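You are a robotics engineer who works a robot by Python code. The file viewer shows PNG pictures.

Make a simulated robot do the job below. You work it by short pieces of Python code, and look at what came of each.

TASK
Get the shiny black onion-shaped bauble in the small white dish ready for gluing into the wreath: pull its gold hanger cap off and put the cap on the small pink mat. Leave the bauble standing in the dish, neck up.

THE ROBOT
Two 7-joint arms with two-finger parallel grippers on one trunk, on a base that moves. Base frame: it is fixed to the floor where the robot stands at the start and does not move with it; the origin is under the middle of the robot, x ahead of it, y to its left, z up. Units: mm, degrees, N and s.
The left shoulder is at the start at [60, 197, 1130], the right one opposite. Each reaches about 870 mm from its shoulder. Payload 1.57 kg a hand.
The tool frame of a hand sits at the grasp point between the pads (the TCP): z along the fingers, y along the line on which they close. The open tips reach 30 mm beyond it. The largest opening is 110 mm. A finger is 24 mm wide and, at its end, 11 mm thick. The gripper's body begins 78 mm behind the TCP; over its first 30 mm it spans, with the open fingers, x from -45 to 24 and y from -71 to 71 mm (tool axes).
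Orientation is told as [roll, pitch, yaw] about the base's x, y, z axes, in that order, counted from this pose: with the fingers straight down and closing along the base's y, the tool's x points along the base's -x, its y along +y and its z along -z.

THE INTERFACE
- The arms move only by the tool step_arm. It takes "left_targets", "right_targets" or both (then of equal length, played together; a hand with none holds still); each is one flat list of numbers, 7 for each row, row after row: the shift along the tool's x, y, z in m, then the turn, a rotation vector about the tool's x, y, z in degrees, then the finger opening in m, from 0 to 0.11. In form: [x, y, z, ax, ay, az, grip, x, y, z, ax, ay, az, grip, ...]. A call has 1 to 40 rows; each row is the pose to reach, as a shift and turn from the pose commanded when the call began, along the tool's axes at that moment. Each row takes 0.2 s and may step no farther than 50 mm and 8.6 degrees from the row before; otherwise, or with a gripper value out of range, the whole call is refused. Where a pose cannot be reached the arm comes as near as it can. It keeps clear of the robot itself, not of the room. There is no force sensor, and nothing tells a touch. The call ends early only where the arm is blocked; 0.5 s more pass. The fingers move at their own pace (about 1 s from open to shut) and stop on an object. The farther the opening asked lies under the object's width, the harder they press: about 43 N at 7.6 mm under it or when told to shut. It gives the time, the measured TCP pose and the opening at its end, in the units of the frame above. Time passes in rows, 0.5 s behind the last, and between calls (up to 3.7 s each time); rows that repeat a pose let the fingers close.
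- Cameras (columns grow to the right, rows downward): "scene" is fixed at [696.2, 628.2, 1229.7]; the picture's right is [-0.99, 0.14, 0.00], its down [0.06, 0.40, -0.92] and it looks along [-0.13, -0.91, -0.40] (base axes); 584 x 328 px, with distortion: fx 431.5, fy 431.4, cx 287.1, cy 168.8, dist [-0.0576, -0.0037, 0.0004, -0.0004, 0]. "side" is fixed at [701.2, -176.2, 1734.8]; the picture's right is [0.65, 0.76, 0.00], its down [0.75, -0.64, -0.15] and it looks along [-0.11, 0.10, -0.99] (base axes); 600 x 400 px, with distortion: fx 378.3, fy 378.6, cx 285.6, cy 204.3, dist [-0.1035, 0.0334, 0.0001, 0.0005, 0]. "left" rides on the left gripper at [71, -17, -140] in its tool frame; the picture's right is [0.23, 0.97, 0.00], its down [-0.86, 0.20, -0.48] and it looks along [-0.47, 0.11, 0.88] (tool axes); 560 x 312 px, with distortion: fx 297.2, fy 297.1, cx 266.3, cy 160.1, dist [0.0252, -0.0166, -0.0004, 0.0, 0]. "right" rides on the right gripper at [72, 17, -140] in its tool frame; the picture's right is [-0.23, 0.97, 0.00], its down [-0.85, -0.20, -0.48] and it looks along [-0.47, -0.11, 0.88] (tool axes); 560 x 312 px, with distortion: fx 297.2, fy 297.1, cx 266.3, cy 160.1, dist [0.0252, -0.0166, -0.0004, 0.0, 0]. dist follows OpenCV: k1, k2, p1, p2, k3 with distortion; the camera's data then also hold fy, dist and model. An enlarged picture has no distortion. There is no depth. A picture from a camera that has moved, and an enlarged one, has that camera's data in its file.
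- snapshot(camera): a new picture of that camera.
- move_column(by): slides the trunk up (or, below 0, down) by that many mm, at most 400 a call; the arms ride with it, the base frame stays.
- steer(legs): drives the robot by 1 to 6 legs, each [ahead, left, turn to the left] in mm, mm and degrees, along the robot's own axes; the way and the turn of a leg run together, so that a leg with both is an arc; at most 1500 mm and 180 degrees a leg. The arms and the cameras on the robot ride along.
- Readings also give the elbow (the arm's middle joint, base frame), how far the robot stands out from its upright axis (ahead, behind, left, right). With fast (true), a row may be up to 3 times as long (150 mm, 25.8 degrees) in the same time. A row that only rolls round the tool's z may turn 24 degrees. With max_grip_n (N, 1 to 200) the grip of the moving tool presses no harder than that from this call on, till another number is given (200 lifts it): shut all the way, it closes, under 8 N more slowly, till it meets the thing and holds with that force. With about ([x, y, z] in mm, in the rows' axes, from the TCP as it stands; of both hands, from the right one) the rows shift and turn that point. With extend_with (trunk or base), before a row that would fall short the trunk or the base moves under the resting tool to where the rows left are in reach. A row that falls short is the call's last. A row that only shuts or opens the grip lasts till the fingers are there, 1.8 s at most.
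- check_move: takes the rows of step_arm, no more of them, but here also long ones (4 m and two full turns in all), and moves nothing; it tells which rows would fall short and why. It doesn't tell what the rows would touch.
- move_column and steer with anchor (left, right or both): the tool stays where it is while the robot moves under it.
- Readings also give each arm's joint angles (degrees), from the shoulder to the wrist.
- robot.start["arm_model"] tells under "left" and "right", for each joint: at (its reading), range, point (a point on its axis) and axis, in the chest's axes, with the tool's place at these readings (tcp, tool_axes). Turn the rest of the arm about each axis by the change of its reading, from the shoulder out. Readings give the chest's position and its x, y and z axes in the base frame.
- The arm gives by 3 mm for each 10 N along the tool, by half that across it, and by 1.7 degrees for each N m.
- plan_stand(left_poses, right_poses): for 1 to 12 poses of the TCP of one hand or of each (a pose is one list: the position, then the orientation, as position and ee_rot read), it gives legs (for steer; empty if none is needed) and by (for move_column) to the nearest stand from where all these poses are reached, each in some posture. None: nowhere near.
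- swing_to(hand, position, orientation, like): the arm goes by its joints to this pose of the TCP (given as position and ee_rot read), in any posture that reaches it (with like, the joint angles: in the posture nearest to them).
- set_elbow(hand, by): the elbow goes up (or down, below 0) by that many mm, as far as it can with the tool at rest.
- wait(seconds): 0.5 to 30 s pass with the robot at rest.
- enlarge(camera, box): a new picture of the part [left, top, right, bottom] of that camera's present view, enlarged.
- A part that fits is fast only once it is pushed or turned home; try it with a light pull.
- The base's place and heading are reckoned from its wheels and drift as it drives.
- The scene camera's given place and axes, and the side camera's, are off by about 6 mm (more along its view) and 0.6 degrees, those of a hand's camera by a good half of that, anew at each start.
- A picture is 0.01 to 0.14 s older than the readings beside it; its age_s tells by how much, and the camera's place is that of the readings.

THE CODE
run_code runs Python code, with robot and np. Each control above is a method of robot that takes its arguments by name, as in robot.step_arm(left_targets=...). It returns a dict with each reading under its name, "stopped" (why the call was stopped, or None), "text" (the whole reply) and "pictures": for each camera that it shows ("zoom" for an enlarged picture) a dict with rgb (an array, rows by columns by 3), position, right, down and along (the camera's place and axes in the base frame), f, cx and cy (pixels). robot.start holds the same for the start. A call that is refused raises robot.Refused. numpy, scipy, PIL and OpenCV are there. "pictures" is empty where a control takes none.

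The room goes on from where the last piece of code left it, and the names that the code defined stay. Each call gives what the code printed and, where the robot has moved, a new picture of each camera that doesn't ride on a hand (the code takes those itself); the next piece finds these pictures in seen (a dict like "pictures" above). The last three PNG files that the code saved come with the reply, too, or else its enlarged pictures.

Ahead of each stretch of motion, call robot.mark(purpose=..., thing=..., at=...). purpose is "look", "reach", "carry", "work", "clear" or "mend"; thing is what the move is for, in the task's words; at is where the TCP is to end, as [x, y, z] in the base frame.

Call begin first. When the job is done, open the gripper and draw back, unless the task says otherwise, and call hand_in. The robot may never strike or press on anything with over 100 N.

Request:
begin()

```text
The code runs in /workdir/runs/start0.
time: 0.0
left_position: [549.7, 116.5, 1015.6]
left_ee_rot: [-0.1, 0.0, 0.1]
left_opening: 110.1
left_joint angles: [-8.9, 33.6, 0.6, 83.4, -0.4, 62.9, 9.6]
left_elbow: [259.9, 165.6, 1367.3]
right_position: [407.7, -190.1, 1001.3]
right_ee_rot: [0.0, 0.1, 0.0]
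right_opening: 110.1
right_joint angles: [-5.3, 10.8, -4.6, 121.7, 1.2, 47.4, -0.1]
right_elbow: [152.2, -191.3, 1426.5]
trunk travel left (down, up): [-625.0, 365.0]
robot x, y, heading: [-2.1, 0.7, 0.1]
stands out: [594.0, 309.0, 289.0, 289.0]
chest position: [3.5, -0.3, 1129.0]
chest axes: [[1.0, 0.0, -0.0022], [0.0, 1.0, 0.0003], [0.0022, -0.0003, 1.0]]
at 0 s; pictures: scene, side
```

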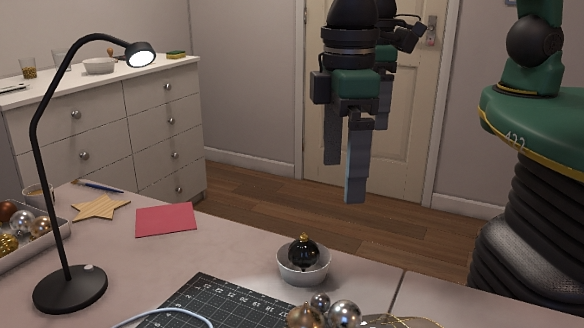

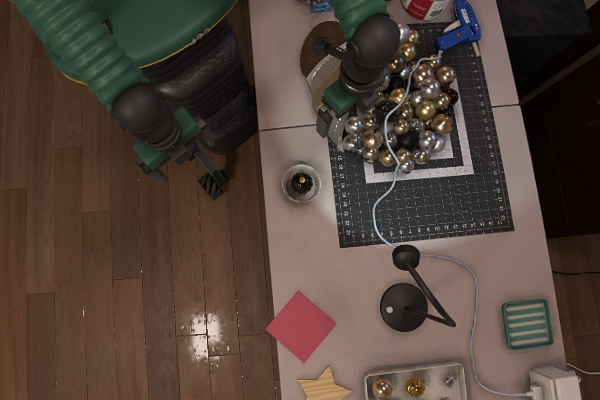

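```python
import json
from PIL import Image
print({k:v for k,v in robot.start.items() if k not in('pictures','text')})
for c,p in robot.start['pictures'].items():
    print(c,{k:v for k,v in p.items() if k!='rgb'})
z1=robot.enlarge(camera='scene',box=[255,215,351,295])
z2=robot.enlarge(camera='side',box=[262,150,342,215])
for z in (z1,z2):
    print({k:v for k,v in z['pictures']['zoom'].items() if k!='rgb'}, z['pictures']['zoom']['rgb'].shape)
```

```text
{'stopped': None, 'time': 0.0, 'left_position': [549.7, 116.5, 1015.6], 'left_ee_rot': [-0.1, 0.0, 0.1], 'left_opening': 110.1, 'left_joint angles': [-8.9, 33.6, 0.6, 83.4, -0.4, 62.9, 9.6], 'left_elbow': [259.9, 165.6, 1367.3], 'right_position': [407.7, -190.1, 1001.3], 'right_ee_rot': [0.0, 0.1, 0.0], 'right_opening': 110.1, 'right_joint angles': [-5.3, 10.8, -4.6, 121.7, 1.2, 47.4, -0.1], 'right_elbow': [152.2, -191.3, 1426.5], 'trunk travel left (down, up)': [-625.0, 365.0], 'robot x, y, heading': [-2.1, 0.7, 0.1], 'stands out': [594.0, 309.0, 289.0, 289.0], 'chest position': [3.5, -0.3, 1129.0], 'chest axes': [[1.0, 0.0, -0.0022], [0.0, 1.0, 0.0003], [0.0022, -0.0003, 1.0]], 'arm_model': {'left': {'at': [-8.89, 33.57, 0.64, 83.43, -0.41, 62.91, 9.61], 'range': [[-129.0, 129.0], [-18.0, 155.0], [-147.0, 147.0], [2.0, 147.0], [-164.0, 164.0], [-115.0, 115.0], [-172.0, 172.0]], 'point': [[57.7, 197.5, -99.0], [57.5, 197.5, 1.0], [108.2, 189.5, 78.8], [255.8, 166.1, 240.7], [358.7, 148.9, 227.6], [543.8, 117.6, 132.6], [544.0, 117.6, 62.6]], 'axis': [[-0.0022, 0.0003, 1.0], [0.1545, 0.988, 0.0001], [-0.5444, 0.0852, -0.8345], [0.1637, 0.9865, -0.0061], [-0.8796, 0.1487, 0.4519], [0.1668, 0.986, 0.0003], [-0.004, 0.0004, 1.0]], 'slides': [False, False, False, False, False, False, False], 'tcp': [544.7, 117.5, -110.4],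 'tool_axes': [[-1.0, 0.0, -0.004], [0.0, 1.0, -0.0004], [0.004, -0.0004, -1.0]]}, 'right': {'at': [-5.27, 10.82, -4.64, 121.72, 1.17, 47.44, -0.08], 'range': [[-129.0, 129.0], [-18.0, 155.0], [-147.0, 147.0], [2.0, 147.0], [-164.0, 164.0], [-115.0, 115.0], [-172.0, 172.0]], 'point': [[57.7, -196.9, -98.9], [57.5, -196.9, 1.1], [74.7, -195.3, 92.7], [149.7, -191.1, 299.8], [246.8, -190.6, 259.3], [402.2, -190.8, 117.5], [402.4, -190.9, 47.5]], 'axis': [[0.0022, -0.0003, -1.0], [-0.0918, 0.9958, -0.0005], [0.1848, 0.0175, 0.9826], [-0.0123, 0.9998, -0.0155], [0.7387, -0.0013, -0.674], [0.0015, 1.0, -0.0003], [0.0033, -0.0003, -1.0]], 'slides': [False, False, False, False, False, False, False], 'tcp': [403.0, -190.9, -125.5], 'tool_axes': [[-1.0, 0.0001, -0.0033], [0.0001, 1.0, -0.0003], [0.0033, -0.0003, -1.0]]}}}
scene {'position': array([ 696.2,  628.2, 1229.7]), 'right': array([-0.9899,  0.1418,  0.    ]), 'down': array([ 0.0572,  0.399 , -0.9152]), 'along': array([-0.1298, -0.9059, -0.403 ]), 'f': 431.5, 'cx': 287.1, 'cy': 168.8, 'fy': 431.4, 'dist': array([-0.0576, -0.0037,  0.0004, -0.0004,  0.    ]), 'model': 'radial', 'age_s': 0.125}
right {'position': array([ 337.2, -174.4, 1142.5]), 'right': array([ 0.2258,  0.9742, -0.0015]), 'down': array([ 0.8559, -0.1977,  0.4778]), 'along': array([ 0.4652, -0.1092, -0.8784]), 'f': 297.2, 'cx': 266.3, 'cy': 160.1, 'fy': 297.1, 'dist': array([ 0.0252, -0.0166, -0.0004,  0.    ,  0.    ]), 'model': 'radial', 'age_s': 0.121}
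left {'position': array([ 478.1,  100. , 1154.5]), 'right': array([-0.2289,  0.9734,  0.0013]), 'down': array([0.8553, 0.2005, 0.4776]), 'along': array([ 0.4647,  0.1105, -0.8786]), 'f': 297.2, 'cx': 266.3, 'cy': 160.1, 'fy': 297.1, 'dist': array([ 0.0252, -0.0166, -0.0004,  0.    ,  0.    ]), 'model': 'radial', 'age_s': 0.108}
side {'position': array([ 701.2, -176.2, 1734.8]), 'right': array([0.6484, 0.7613, 0.    ]), 'down': array([ 0.753 , -0.6413, -0.1474]), 'along': array([-0.1122,  0.0956, -0.9891]), 'f': 378.3, 'cx': 285.6, 'cy': 204.3, 'fy': 378.6, 'dist': array([-1.035e-01,  3.340e-02,  1.000e-04,  5.000e-04,  0.000e+00]), 'model': 'radial', 'age_s': 0.113}
{'position': array([ 696.2,  628.2, 1229.7]), 'right': array([-0.9899,  0.1418,  0.    ]), 'down': array([ 0.0572,  0.399 , -0.9152]), 'along': array([-0.1298, -0.9059, -0.403 ]), 'f': 1749.4, 'cx': 227.0, 'cy': -187.7, 'age_s': 0.125} (327, 584, 3)
{'position': array([ 701.2, -176.2, 1734.8]), 'right': array([0.6484, 0.7613, 0.    ]), 'down': array([ 0.753 , -0.6413, -0.1474]), 'along': array([-0.1122,  0.0956, -0.9891]), 'f': 2296.1, 'cx': 199.7, 'cy': 330.5, 'age_s': 0.113} (396, 600, 3)
at 0 s; pictures: 002_zoom.png, 003_zoom.png
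```

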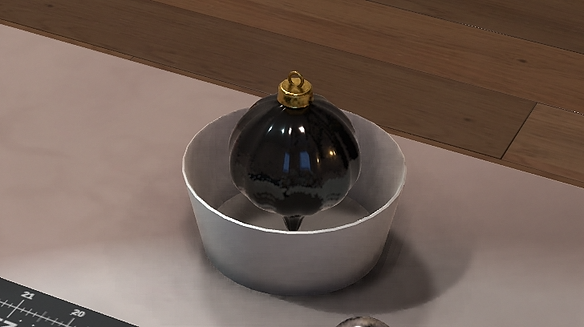

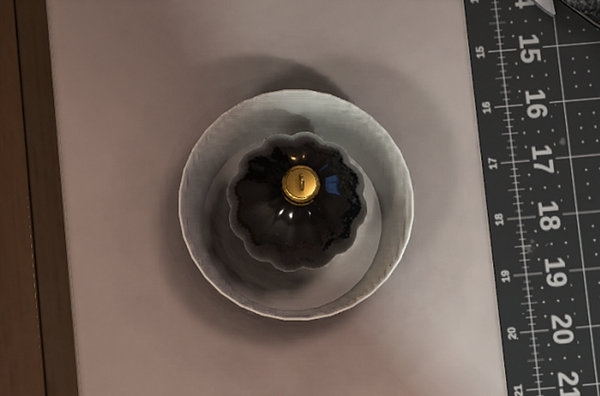

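```python
import cv2
def save(rgb,name,s=1):
    im=Image.fromarray(np.asarray(rgb).astype(np.uint8))
    if s!=1: im=im.resize((int(im.width*s),int(im.height*s)),Image.LANCZOS)
    im.save(name)
def ray(p,u,v):
    if 'dist' in p and p['dist'] is not None:
        K=np.array([[p['f'],0,p['cx']],[0,p.get('fy',p['f']),p['cy']],[0,0,1]])
        xy=cv2.undistortPoints(np.array([[[u,v]]],float),K,np.array(p['dist'],float)).ravel()
    else:
        xy=[(u-p['cx'])/p['f'],(v-p['cy'])/p['f']]
    d=xy[0]*np.array(p['right'])+xy[1]*np.array(p['down'])+np.array(p['along'])
    return np.array(p['position'],float),d/np.linalg.norm(d)
def tri(*rs):
    A=np.zeros((3,3));b=np.zeros(3)
    for o,d in rs:
        M=np.eye(3)-np.outer(d,d);A+=M;b+=M@o
    x=np.linalg.solve(A,b)
    return x,[np.linalg.norm(np.cross(x-o,d)) for o,d in rs]
def onz(r,z):
    o,d=r;return o+d*(z-o[2])/d[2]
def proj(p,X):
    X=np.array(X,float)-p['position']
    c=np.array([X@p['right'],X@p['down'],X@p['along']])
    if 'dist' in p:
        K=np.array([[p['f'],0,p['cx']],[0,p.get('fy',p['f']),p['cy']],[0,0,1]])
        return cv2.projectPoints(c.reshape(1,3),np.zeros(3),np.zeros(3),K,np.array(p['dist'],float))[0].ravel()
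    return np.array([p['cx']+p['f']*c[0]/c[2],p['cy']+p['f']*c[1]/c[2]])
Z1=z1['pictures']['zoom'];Z2=z2['pictures']['zoom']
print(tri(ray(Z1,295,86),ray(Z2,301,184)))
S=robot.start['pictures']
for a,b in [((135,208),(302,363)),((191,202),(266,329)),((196,229),(299,290)),((135,237),(336,323))]:
    print(tri(ray(S['scene'],*a),ray(S['side'],*b)))
save(S['left']['rgb'],'l.png',2);save(S['right']['rgb'],'r.png',2)
z=robot.enlarge(camera='scene',box=[276,226,332,280]);Z3=z['pictures']['zoom'];save(Z3['rgb'],'z3.png',2)
print({k:v for k,v in Z3.items() if k!='rgb'})
```

```text
(array([575.37766049, -15.45049969, 810.02860812]), [np.float64(1.5569464390029617), np.float64(1.556946439002951)])
(array([ 928.35410387, -314.0865867 ,  730.98990819]), [np.float64(0.33828519015869535), np.float64(0.33828519015911473)])
(array([ 799.87097429, -329.24076448,  729.77813429]), [np.float64(2.608763724954207), np.float64(2.608763724954467)])
(array([ 780.39003534, -199.10832793,  730.48972319]), [np.float64(1.5619377862921908), np.float64(1.5619377862921395)])
(array([ 907.09775777, -181.43841253,  732.07047587]), [np.float64(1.2546463083132697), np.float64(1.2546463083131814)])
{'position': array([ 696.2,  628.2, 1229.7]), 'right': array([-0.9899,  0.1418,  0.    ]), 'down': array([ 0.0572,  0.399 , -0.9152]), 'along': array([-0.1298, -0.9059, -0.403 ]), 'f': 2593.3, 'cx': 189.7, 'cy': -344.2, 'age_s': 0.125}
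at 0 s; pictures: l.png, r.png, z3.png
```

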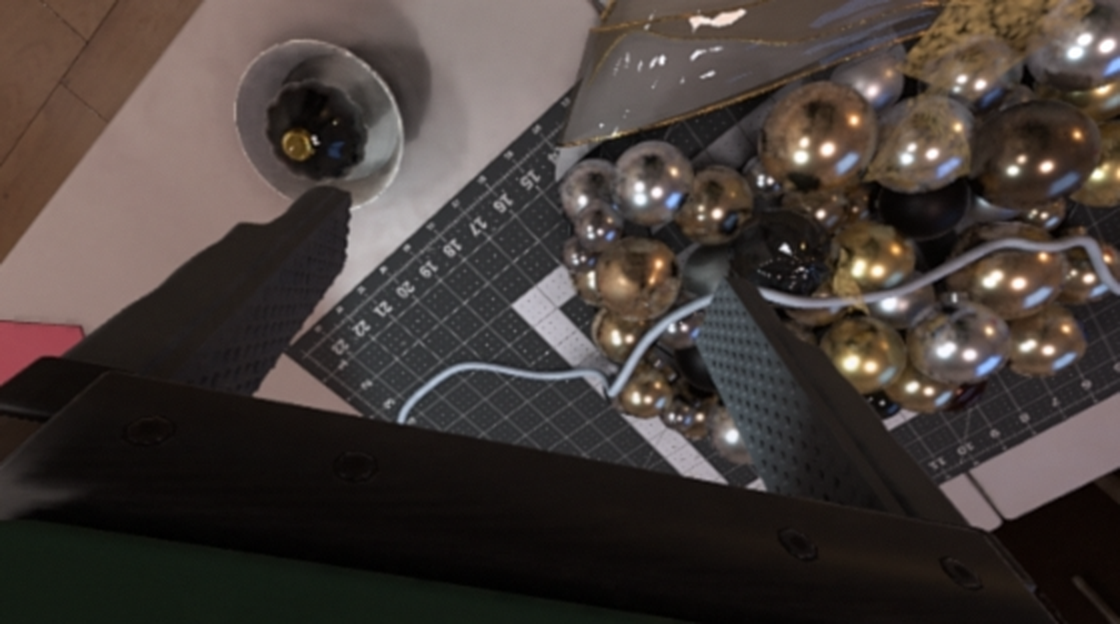

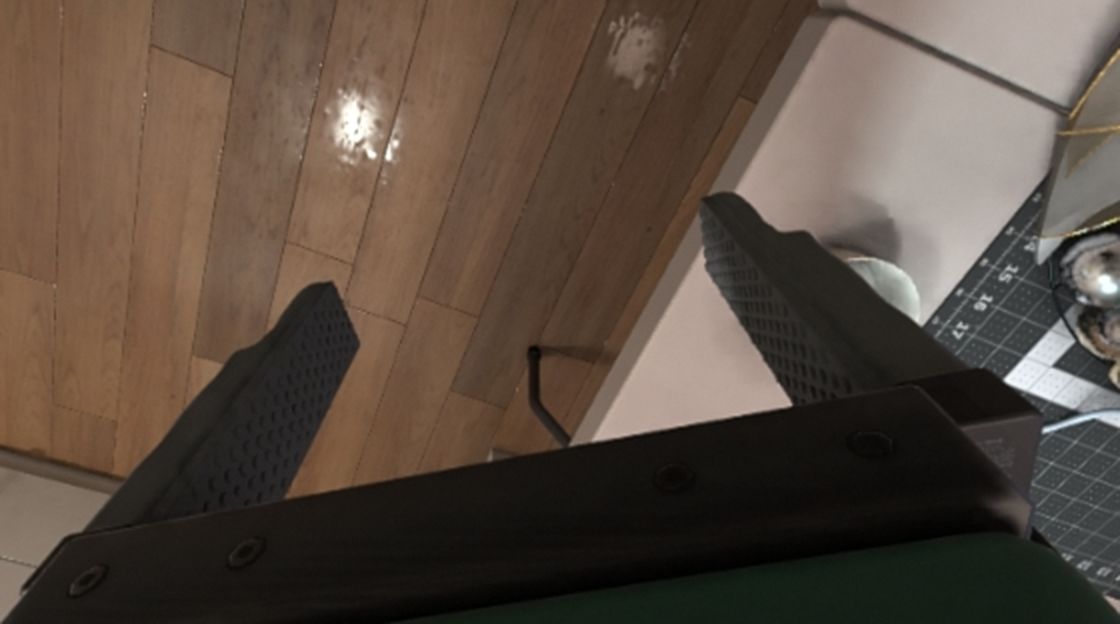

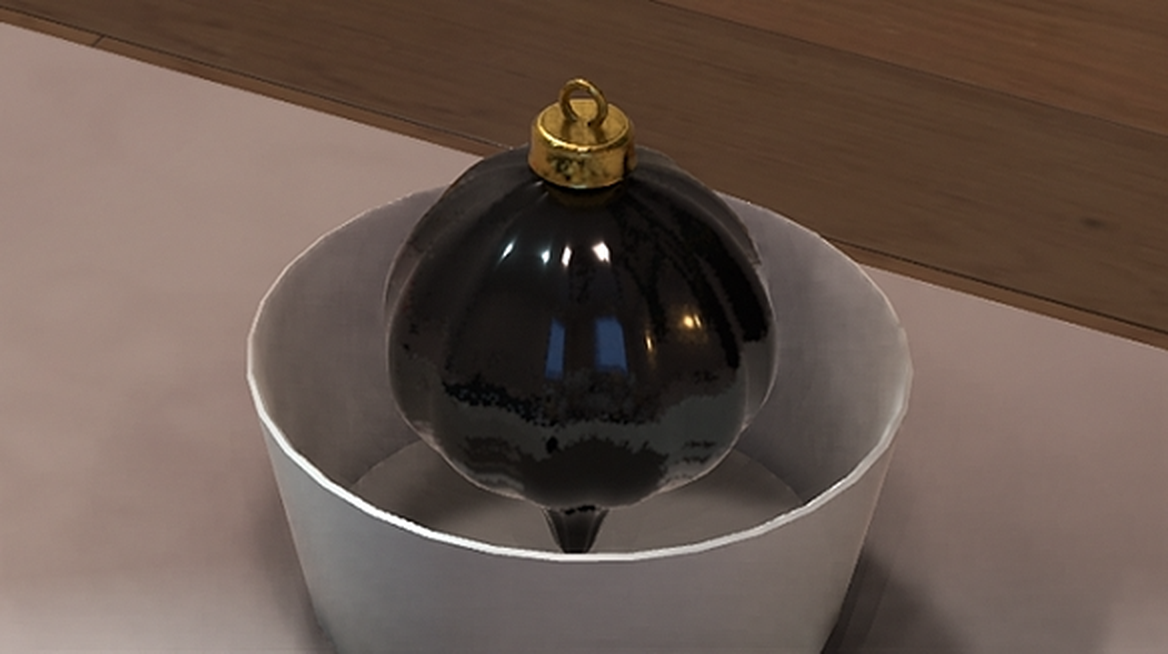

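```python
for uv in [(250,10),(259,130),(268,260),(279,395)]:
    print('edge',onz(ray(S['side'],*uv),731).round())
print('lamp head',tri(ray(S['scene'],140,53),ray(S['side'],405,257)))
print('lamp base',tri(ray(S['scene'],70,287),ray(S['side'],404,307)))
print('lamp elbow',tri(ray(S['scene'],33,125),ray(S['side'],453,324)))
for uv in [(345,150),(370,160),(410,168),(345,120),(320,130),(305,80),(340,140)]:
    print('wreath/ribbon',uv,onz(ray(S['side'],*uv),770).round())
print('leg',onz(ray(S['right'],267,176),0))
z=robot.enlarge(camera='left',box=[105,10,215,115]);ZL=z['pictures']['zoom'];save(ZL['rgb'],'zl.png',2)
print({k:v for k,v in ZL.items() if k!='rgb'})
z=robot.enlarge(camera='side',box=[120,0,480,240]);save(z['pictures']['zoom']['rgb'],'zs.png',2)
z=robot.enlarge(camera='scene',box=[270,180,584,328]);save(z['pictures']['zoom']['rgb'],'zc.png',2)
```

```text
edge [ 71. 221. 731.]
edge [381.  -0. 731.]
edge [ 670. -210.  731.]
edge [ 951. -411.  731.]
lamp head (array([ 818.9207512 ,  -28.90617522, 1134.55741523]), [np.float64(1.6763758643001105), np.float64(1.6763758643001794)])
lamp base (array([992.3250036 , -20.5914425 , 737.18478504]), [np.float64(1.357603351714264), np.float64(1.3576033517145667)])
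lamp elbow (array([ 986.93481399,  -19.85748482, 1037.21914924]), [np.float64(2.1576736807716888), np.float64(2.157673680771724)])
wreath/ribbon (345, 150) [583. 131. 770.]
wreath/ribbon (370, 160) [646. 163. 770.]
wreath/ribbon (410, 168) [731. 231. 770.]
wreath/ribbon (345, 120) [521. 187. 770.]
wreath/ribbon (320, 130) [499. 117. 770.]
wreath/ribbon (305, 80) [364. 181. 770.]
wreath/ribbon (340, 140) [554. 139. 770.]
leg [1022.48169936 -331.79015204    0.        ]
{'position': array([ 478.1,  100. , 1154.5]), 'right': array([-0.2289,  0.9734,  0.0013]), 'down': array([0.8553, 0.2005, 0.4776]), 'along': array([ 0.4647,  0.1105, -0.8786]), 'f': 887.3, 'cx': 595.4, 'cy': 445.5, 'age_s': 0.108}
at 0 s; pictures: zl.png, zs.png, zc.png
```

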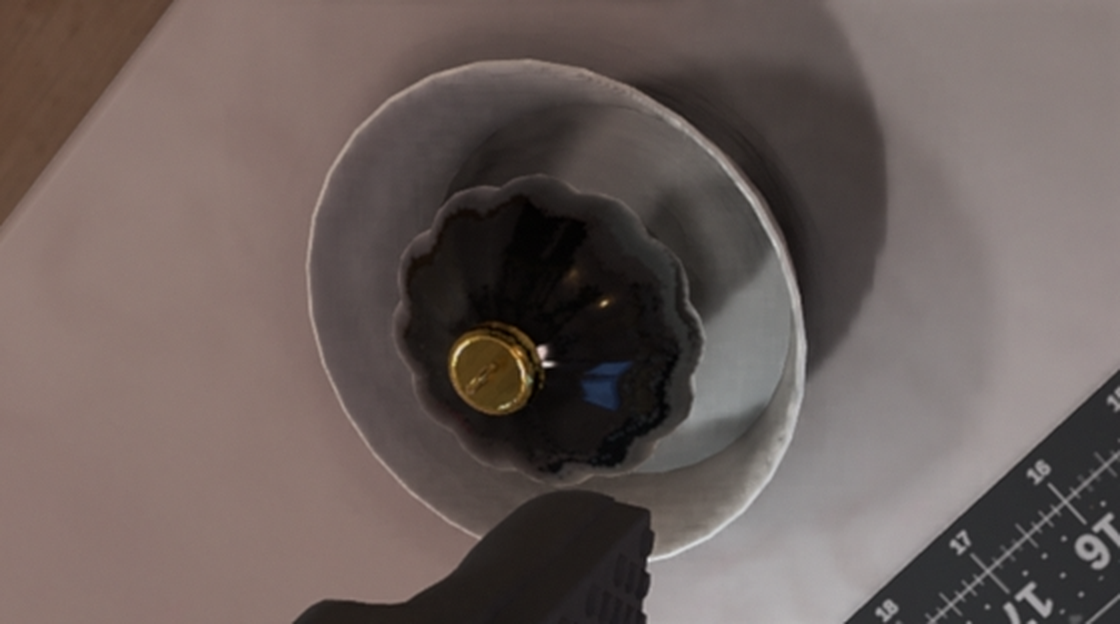

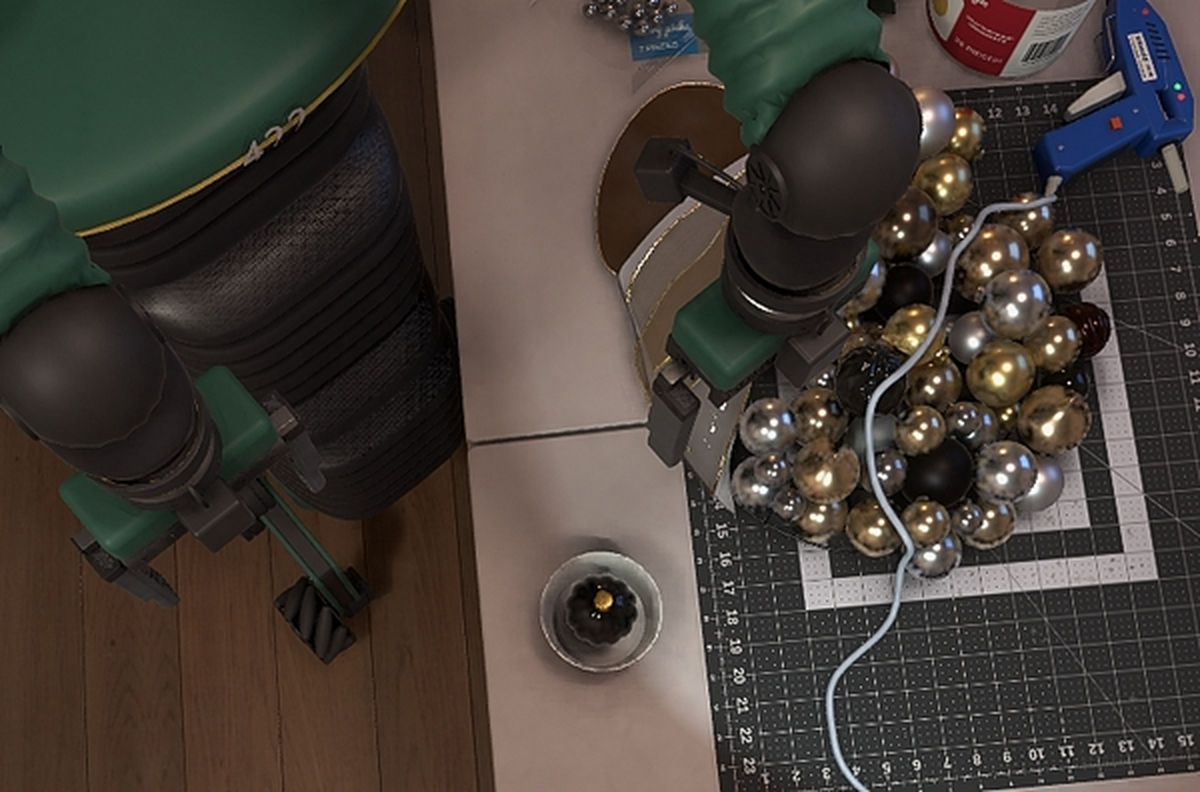

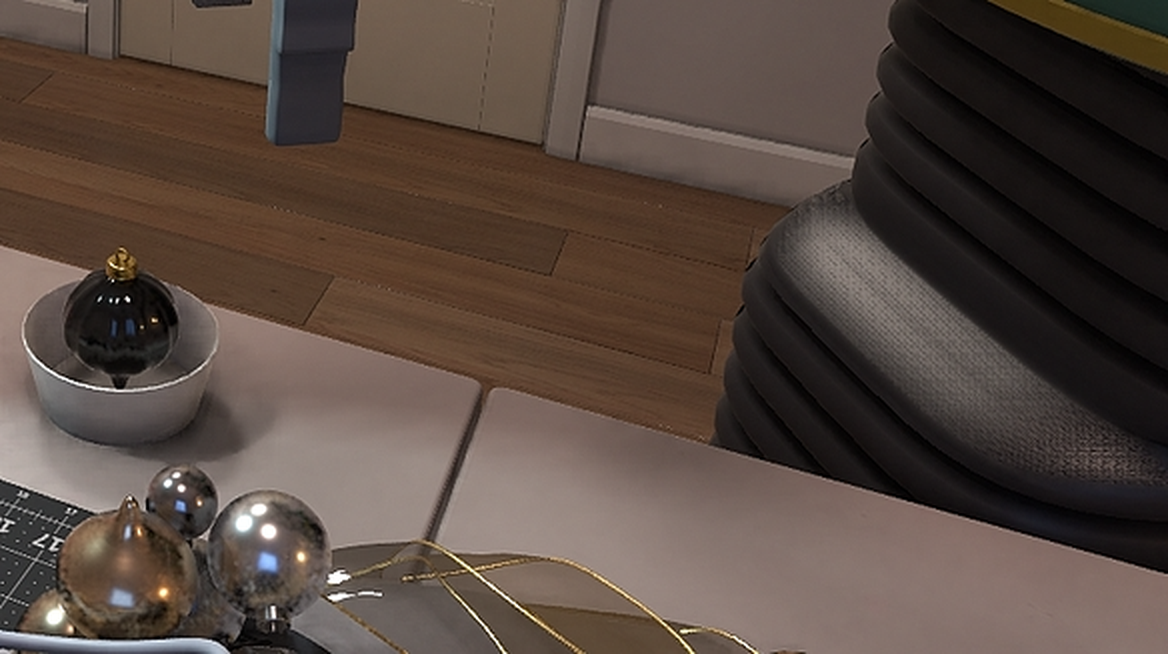

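```python
from scipy.optimize import least_squares
from scipy.spatial.transform import Rotation as Rot
h=lambda L:[((a+.5)/2-.5,(b+.5)/2-.5) for a,b in L]
rimL=h([(307,270),(330,168),(393,97),(470,63),(530,59),(600,74),(680,118),(745,180),(790,262),(805,350),(795,430),(755,500),(690,546),(440,512),(380,455),(330,375)])
rim3=h([(248,365),(262,305),(290,262),(340,225),(400,198),(760,205),(820,235),(880,285),(905,330),(912,375),(895,440),(840,500),(740,540),(600,558),(500,553),(390,522),(300,460),(260,405)])
rim2=[(180,205),(187,165),(220,115),(260,94),(300,89),(350,105),(395,145),(412,200),(405,245),(370,295),(300,320),(240,305),(195,260)]
def circ(p,pts,z):
    P=np.array([onz(ray(p,*q),z)[:2] for q in pts])
    r=least_squares(lambda c:np.linalg.norm(P-c[:2],axis=1)-c[2],[575,-15,50]);return r.x.round(1),np.abs(r.fun).max().round(1)
for z in (765,770,775):
    print(z,circ(ZL,rimL,z),circ(Z3,rim3,z),circ(Z2,rim2,z))
print('cap top',tri(ray(ZL,*h([(490,374)])[0]),ray(Z3,*h([(583,122)])[0]),ray(Z2,301,183)))
# profile from Z3 silhouette
c,_=tri(ray(Z3,*h([(583,122)])[0]),ray(Z2,301,183))
print(c)
def onaxis(p,uv,c):
    o,d=ray(p,*uv); t=((c[:2]-o[:2])@d[:2])/(d[:2]@d[:2]); X=o+t*d; return X,np.linalg.norm(X[:2]-c[:2])
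for n,uv in dict(ringtop=(583,79),captop=(583,122),capL_top=(532,125),capL_bot=(528,162),capR_bot=(636,163),eqL=(386,335),eqR=(777,340),bot=(575,512),rimL=(248,368),rimR=(912,372)).items():
    X,r=onaxis(Z3,h([uv])[0],c);print(n,X.round(1),round(r,1))
R0=np.diag([-1.,1,-1])
def Rm(rpy): return Rot.from_euler('xyz',rpy,degrees=True).as_matrix()@R0
def rpy(R): return Rot.from_matrix(R@R0.T).as_euler('xyz',degrees=True)
print(robot.plan_stand(right_poses=[[575,-15,832,0,0,0],[850,-255,763,0,0,0]])['text'])
```

```text
765 (array([582. , -13.1,  52.1]), np.float64(0.4)) (array([572.1, -21.4,  50.7]), np.float64(1.0)) (array([576. , -15.1,  50.3]), np.float64(0.7))
770 (array([580.7, -11.7,  51.5]), np.float64(0.4)) (array([573.5, -14.4,  50.1]), np.float64(1.0)) (array([576.6, -16. ,  50.1]), np.float64(0.7))
775 (array([579.4, -10.2,  50.8]), np.float64(0.4)) (array([574.8,  -7.4,  49.6]), np.float64(1.0)) (array([577.3, -16.8,  49.8]), np.float64(0.7))
cap top (array([577.23144486, -13.32046613, 812.34498217]), [np.float64(3.879641534251067), np.float64(3.174473145994978), np.float64(2.4289440561497955)])
[575.15378498 -15.2480293  810.41517671]
ringtop [573.8 -15.  818.2] 1.4
captop [573.7 -15.  810.7] 1.5
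capL_top [581.1 -16.3 810. ] 6.0
capL_bot [581.6 -16.4 803.6] 6.6
capR_bot [565.9 -13.4 803.9] 9.5
eqL [602.5 -19.2 772.9] 27.6
eqR [544.7  -8.  774.1] 31.3
bot [573.8 -15.  740.5] 1.4
rimL [623.4 -20.7 768. ] 48.5
rimR [525.3  -1.7 770.7] 51.6
legs: [[225.0, -150.0, 0.0], [0.0, 0.0, 30.0]]
by: 0.0
at 0 s; pictures: scene, side
```

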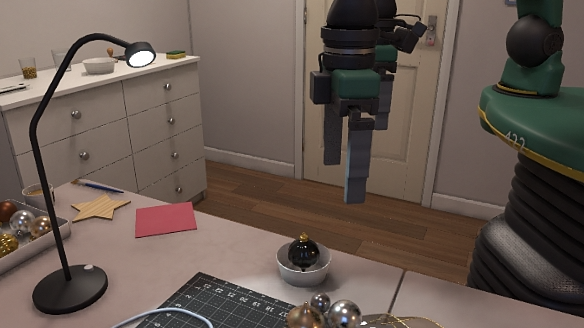

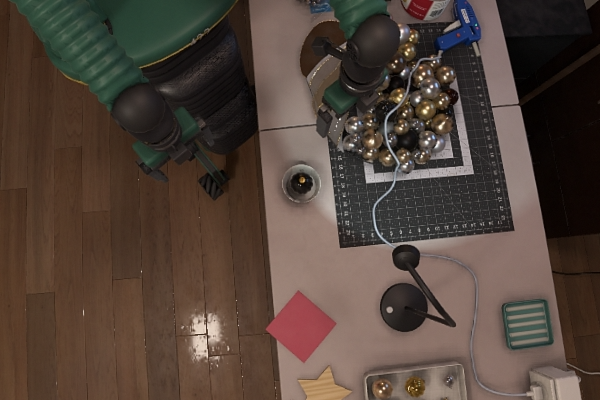

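```python
from PIL import ImageDraw
def overlay(p,pts,name,s=2,lines=()):
    im=Image.fromarray(np.asarray(p['rgb']).astype(np.uint8)).resize((p['rgb'].shape[1]*s,p['rgb'].shape[0]*s),Image.LANCZOS)
    d=ImageDraw.Draw(im)
    for X in pts:
        u,v=(proj(p,X)+.5)*s-.5;d.ellipse([u-2,v-2,u+2,v+2],outline=(255,0,0))
    for L in lines:
        d.line([tuple((proj(p,X)+.5)*s-.5) for X in L],fill=(0,255,0))
    im.save(name)
def fingers(pos,rot,op,L=60):
    R=Rm(rot);out=[]
    for sg in(-1,1):
        y=sg*op/2;y2=sg*(op/2+11)
        out.append([np.array(pos)+R@np.array(q) for q in [(-12,y,30-L),(-12,y,30),(12,y,30),(12,y,30-L)]])
        out.append([np.array(pos)+R@np.array(q) for q in [(-12,y,30),(-12,y2,30),(12,y2,30),(12,y,30)]])
    return out
st=robot.start
FL=fingers(st['left_position'],st['left_ee_rot'],110);FR=fingers(st['right_position'],st['right_ee_rot'],110)
z=robot.enlarge(camera='scene',box=[300,110,410,215]);overlay(z['pictures']['zoom'],[],'a.png',2,FL+FR)
overlay(S['left'],[],'b.png',2,FL)
overlay(S['right'],[],'c.png',2,FR)
```

```text
at 0 s; pictures: a.png, b.png, c.png
```

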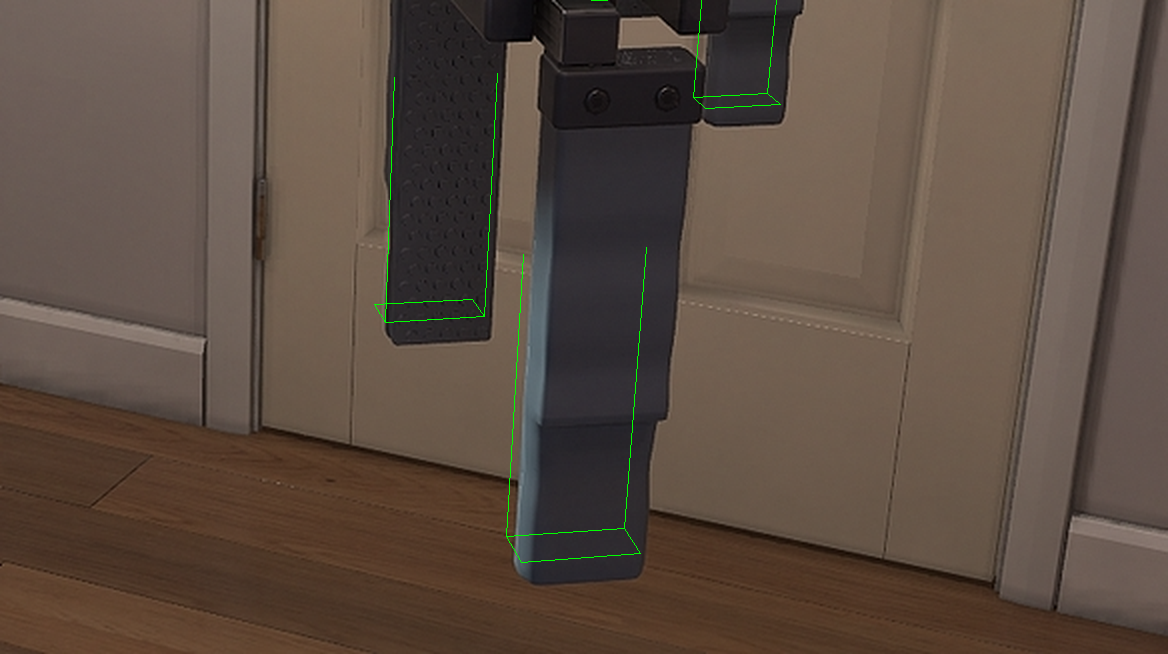

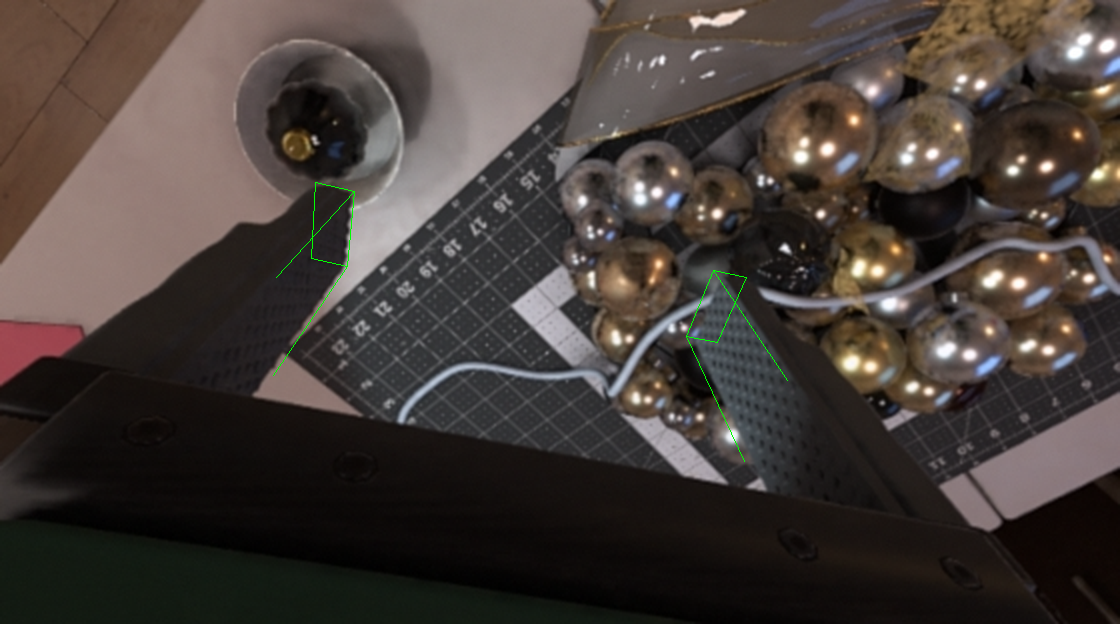

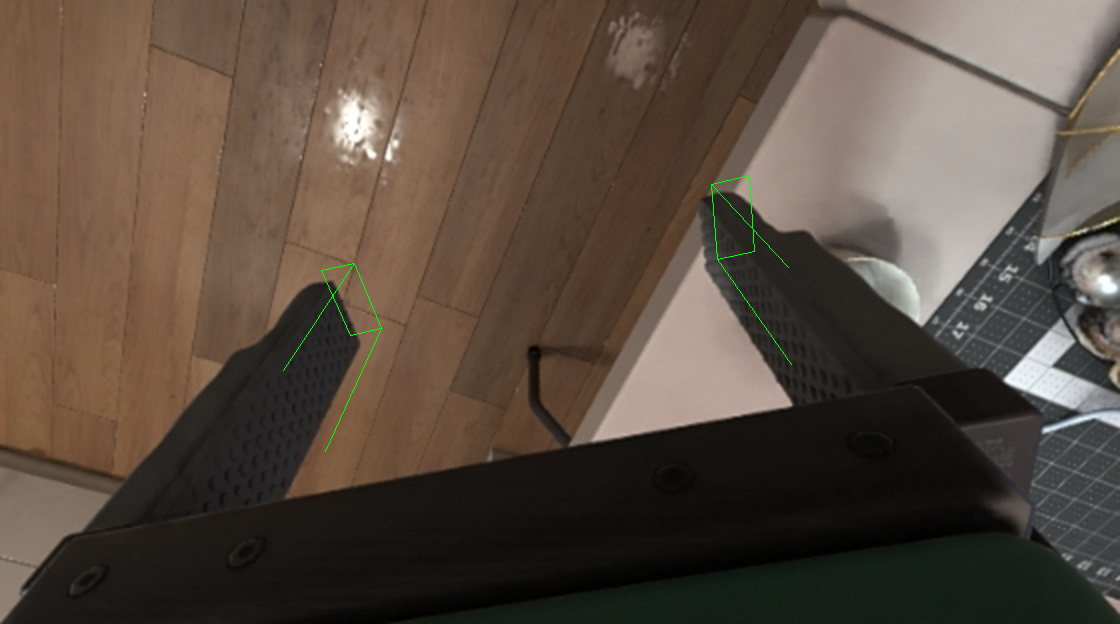

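```python
from scipy.spatial.transform import Slerp
cur=dict(robot.start)
def pose(hand,r=None):
    r=r or cur
    return np.array(r[hand+'_position'],float),Rm(r[hand+'_ee_rot'])
def rows_for(p0,R0_,poses):
    out=[]
    for p,R,g in poses:
        out+=list(R0_.T@(p-p0)/1000)+list(Rot.from_matrix(R0_.T@R).as_rotvec(degrees=True))+[g/1000]
    return [float(x) for x in out]
def ease(n): 
    t=np.arange(1,n+1)/n; return 0.5*t+0.5*(3*t**2-2*t**3)
def seg(p0,Ra,g0,p1,Rb,g1,n,ctrl=None):
    sl=Slerp([0,1],Rot.from_matrix([Ra,Rb]));out=[]
    for s in ease(n):
        p=p0+(p1-p0)*s if ctrl is None else (1-s)**2*p0+2*s*(1-s)*np.array(ctrl)+s*s*p1
        out.append((p,sl(min(s,1)).as_matrix(),g0+(g1-g0)*s))
    return out
def show(r):
    global cur
    cur=r
    for k in ('stopped','time','left_position','left_ee_rot','left_opening','right_position','right_ee_rot','right_opening','left_joint angles','right_joint angles','left_elbow','right_elbow','robot x, y, heading','chest position'):
        print(k,r.get(k))
B=np.array([577.5,-13.5,779.5])
RL=Rm([0,-60,-15])
TL=B-RL@np.array([9.5,0,22]);preL=TL-RL[:,2]*50+np.array([0,0,6])
print(TL,preL,RL.round(2))
p,R=pose('left')
path=seg(p,R,110,preL,RL,80,11)
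full=path+seg(preL,RL,80,TL,RL,67,3)
print(robot.check_move(left_targets=rows_for(p,R,full))['text'])
```

```text
[563.68478899  -9.79822537 798.72724134] [521.85897381   1.40896803 829.72724134] [[-0.48  0.26  0.84]
 [ 0.13  0.97 -0.22]
 [-0.87  0.   -0.5 ]]
every row is in reach
at 0 s; pictures: scene, side
```

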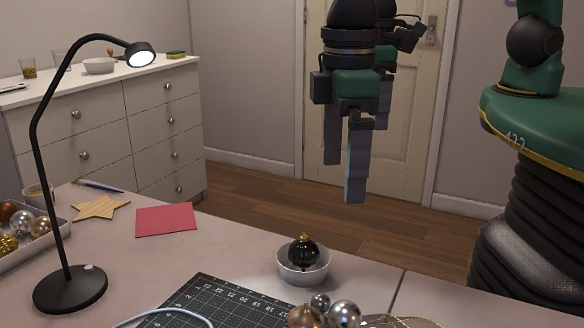

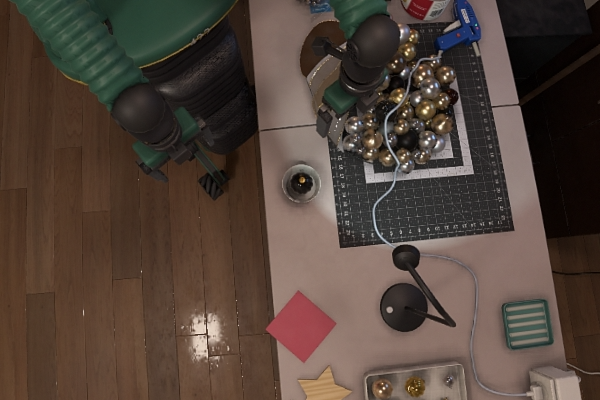

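```python
robot.mark(purpose='reach',thing='black onion-shaped bauble',at=[float(x) for x in preL])
r=robot.step_arm(left_targets=rows_for(p,R,path));show(r)
P1={c:robot.snapshot(camera=c)['pictures'][c] for c in ('left','right','scene','side')}
st1=r
FL=fingers(r['left_position'],r['left_ee_rot'],r['left_opening'])
overlay(P1['left'],[B,B+[0,0,36.5]],'a.png',2,FL)
def box(cam,X,w,hh):
    u,v=proj(P1[cam],X);return [int(u-w/2),int(v-hh/2),int(u+w/2),int(v+hh/2)]
A1=robot.enlarge(camera='scene',box=box('scene',B+[-25,5,15],110,70))['pictures']['zoom'];overlay(A1,[B,B+[0,0,36.5]],'b.png',2,FL)
A2=robot.enlarge(camera='side',box=box('side',B+[-20,5,15],100,66))['pictures']['zoom'];overlay(A2,[B,B+[0,0,36.5]],'c.png',2,FL)
```

```text
stopped None
time 4.0
left_position [520.9, 2.8, 830.1]
left_ee_rot [0.4, -59.8, -15.4]
left_opening 80.5
right_position [406.3, -191.8, 1001.0]
right_ee_rot [0.1, 0.1, 0.0]
right_opening 110.1
left_joint angles [-28.6, 57.8, 0.0, 127.1, 12.9, -64.7, 1.1]
right_joint angles [-5.2, 10.9, -4.6, 121.6, 1.2, 47.5, -0.1]
left_elbow [305.5, 62.7, 1263.4]
right_elbow [152.2, -191.3, 1426.5]
robot x, y, heading [-2.1, 0.7, 0.1]
chest position [3.3, -0.8, 1128.8]
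at 4 s; pictures: scene, side, a.png, b.png, c.png
```

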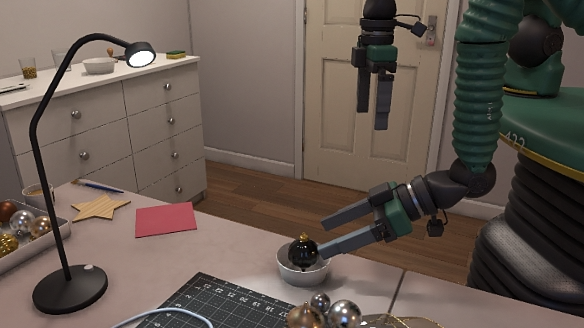

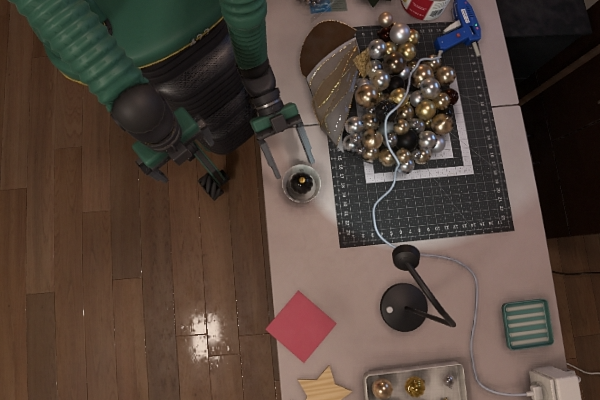

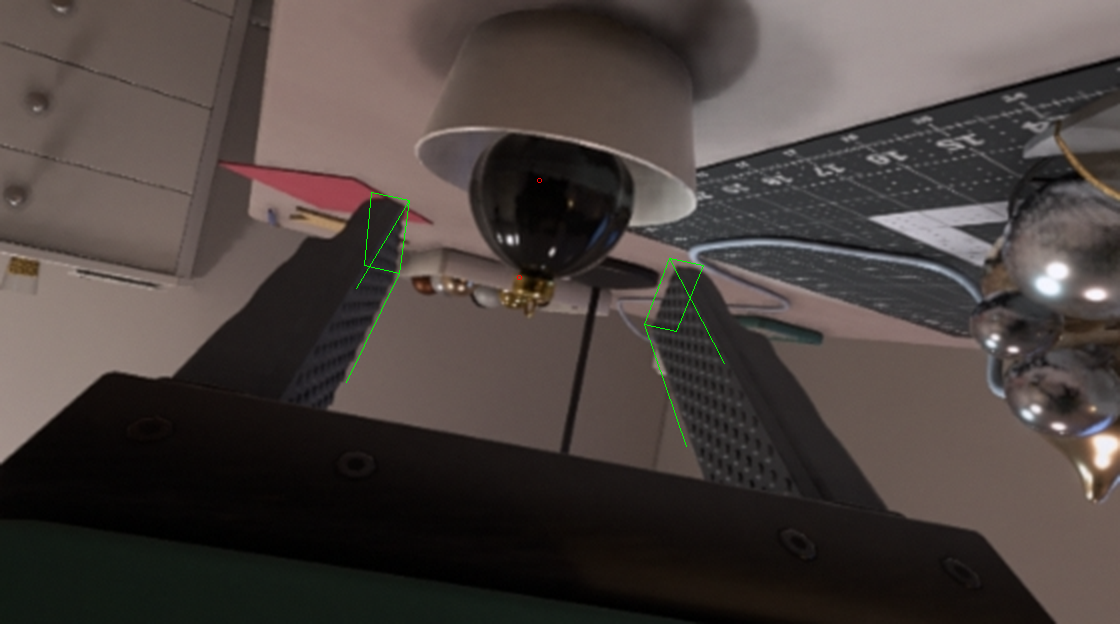

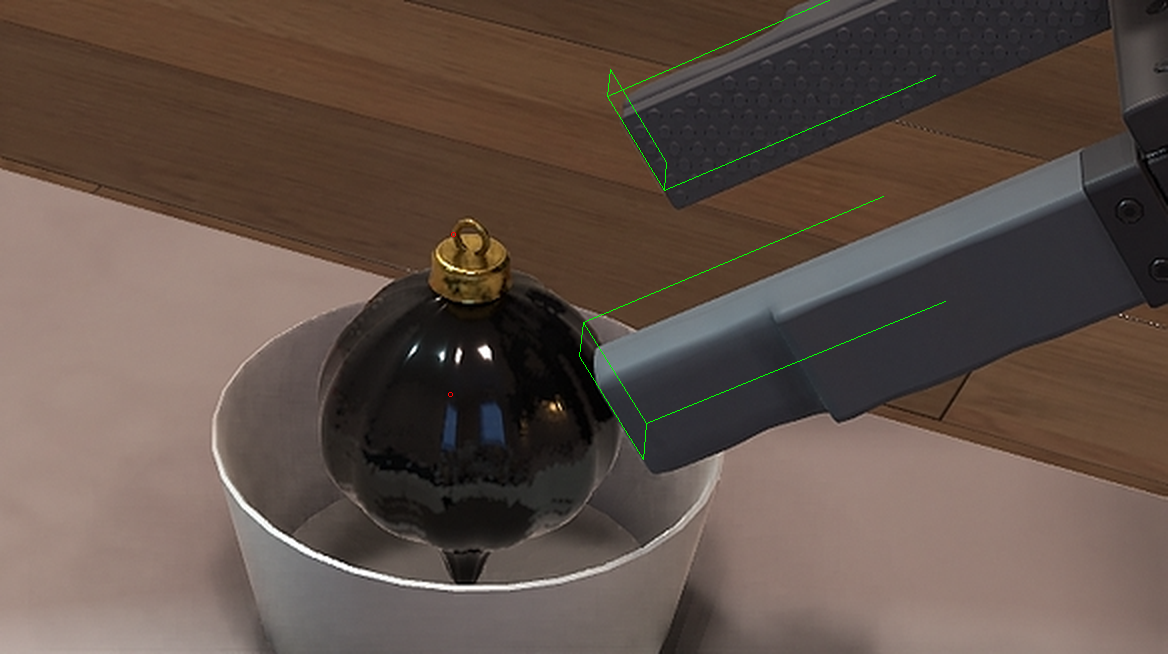

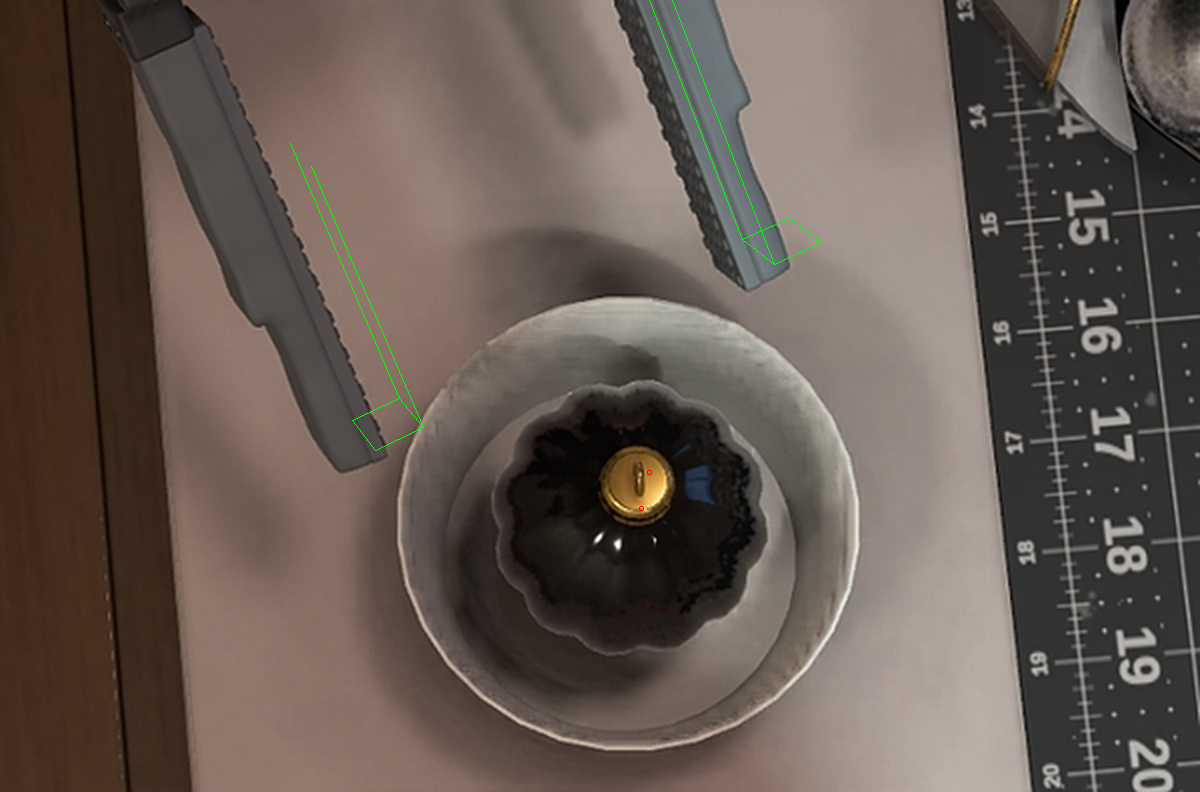

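```python
A3=robot.enlarge(camera='left',box=[180,50,370,175])['pictures']['zoom'];overlay(A3,[B,B+[0,0,36.5]],'a.png',2,[])
A4=robot.enlarge(camera='left',box=[230,120,300,165])['pictures']['zoom'];save(np.clip((A4['rgb']/255.)**.7*255,0,255),'b.png',2)
save(P1['right']['rgb'],'c.png',2)
```

```text
at 4 s; pictures: a.png, b.png, c.png
```

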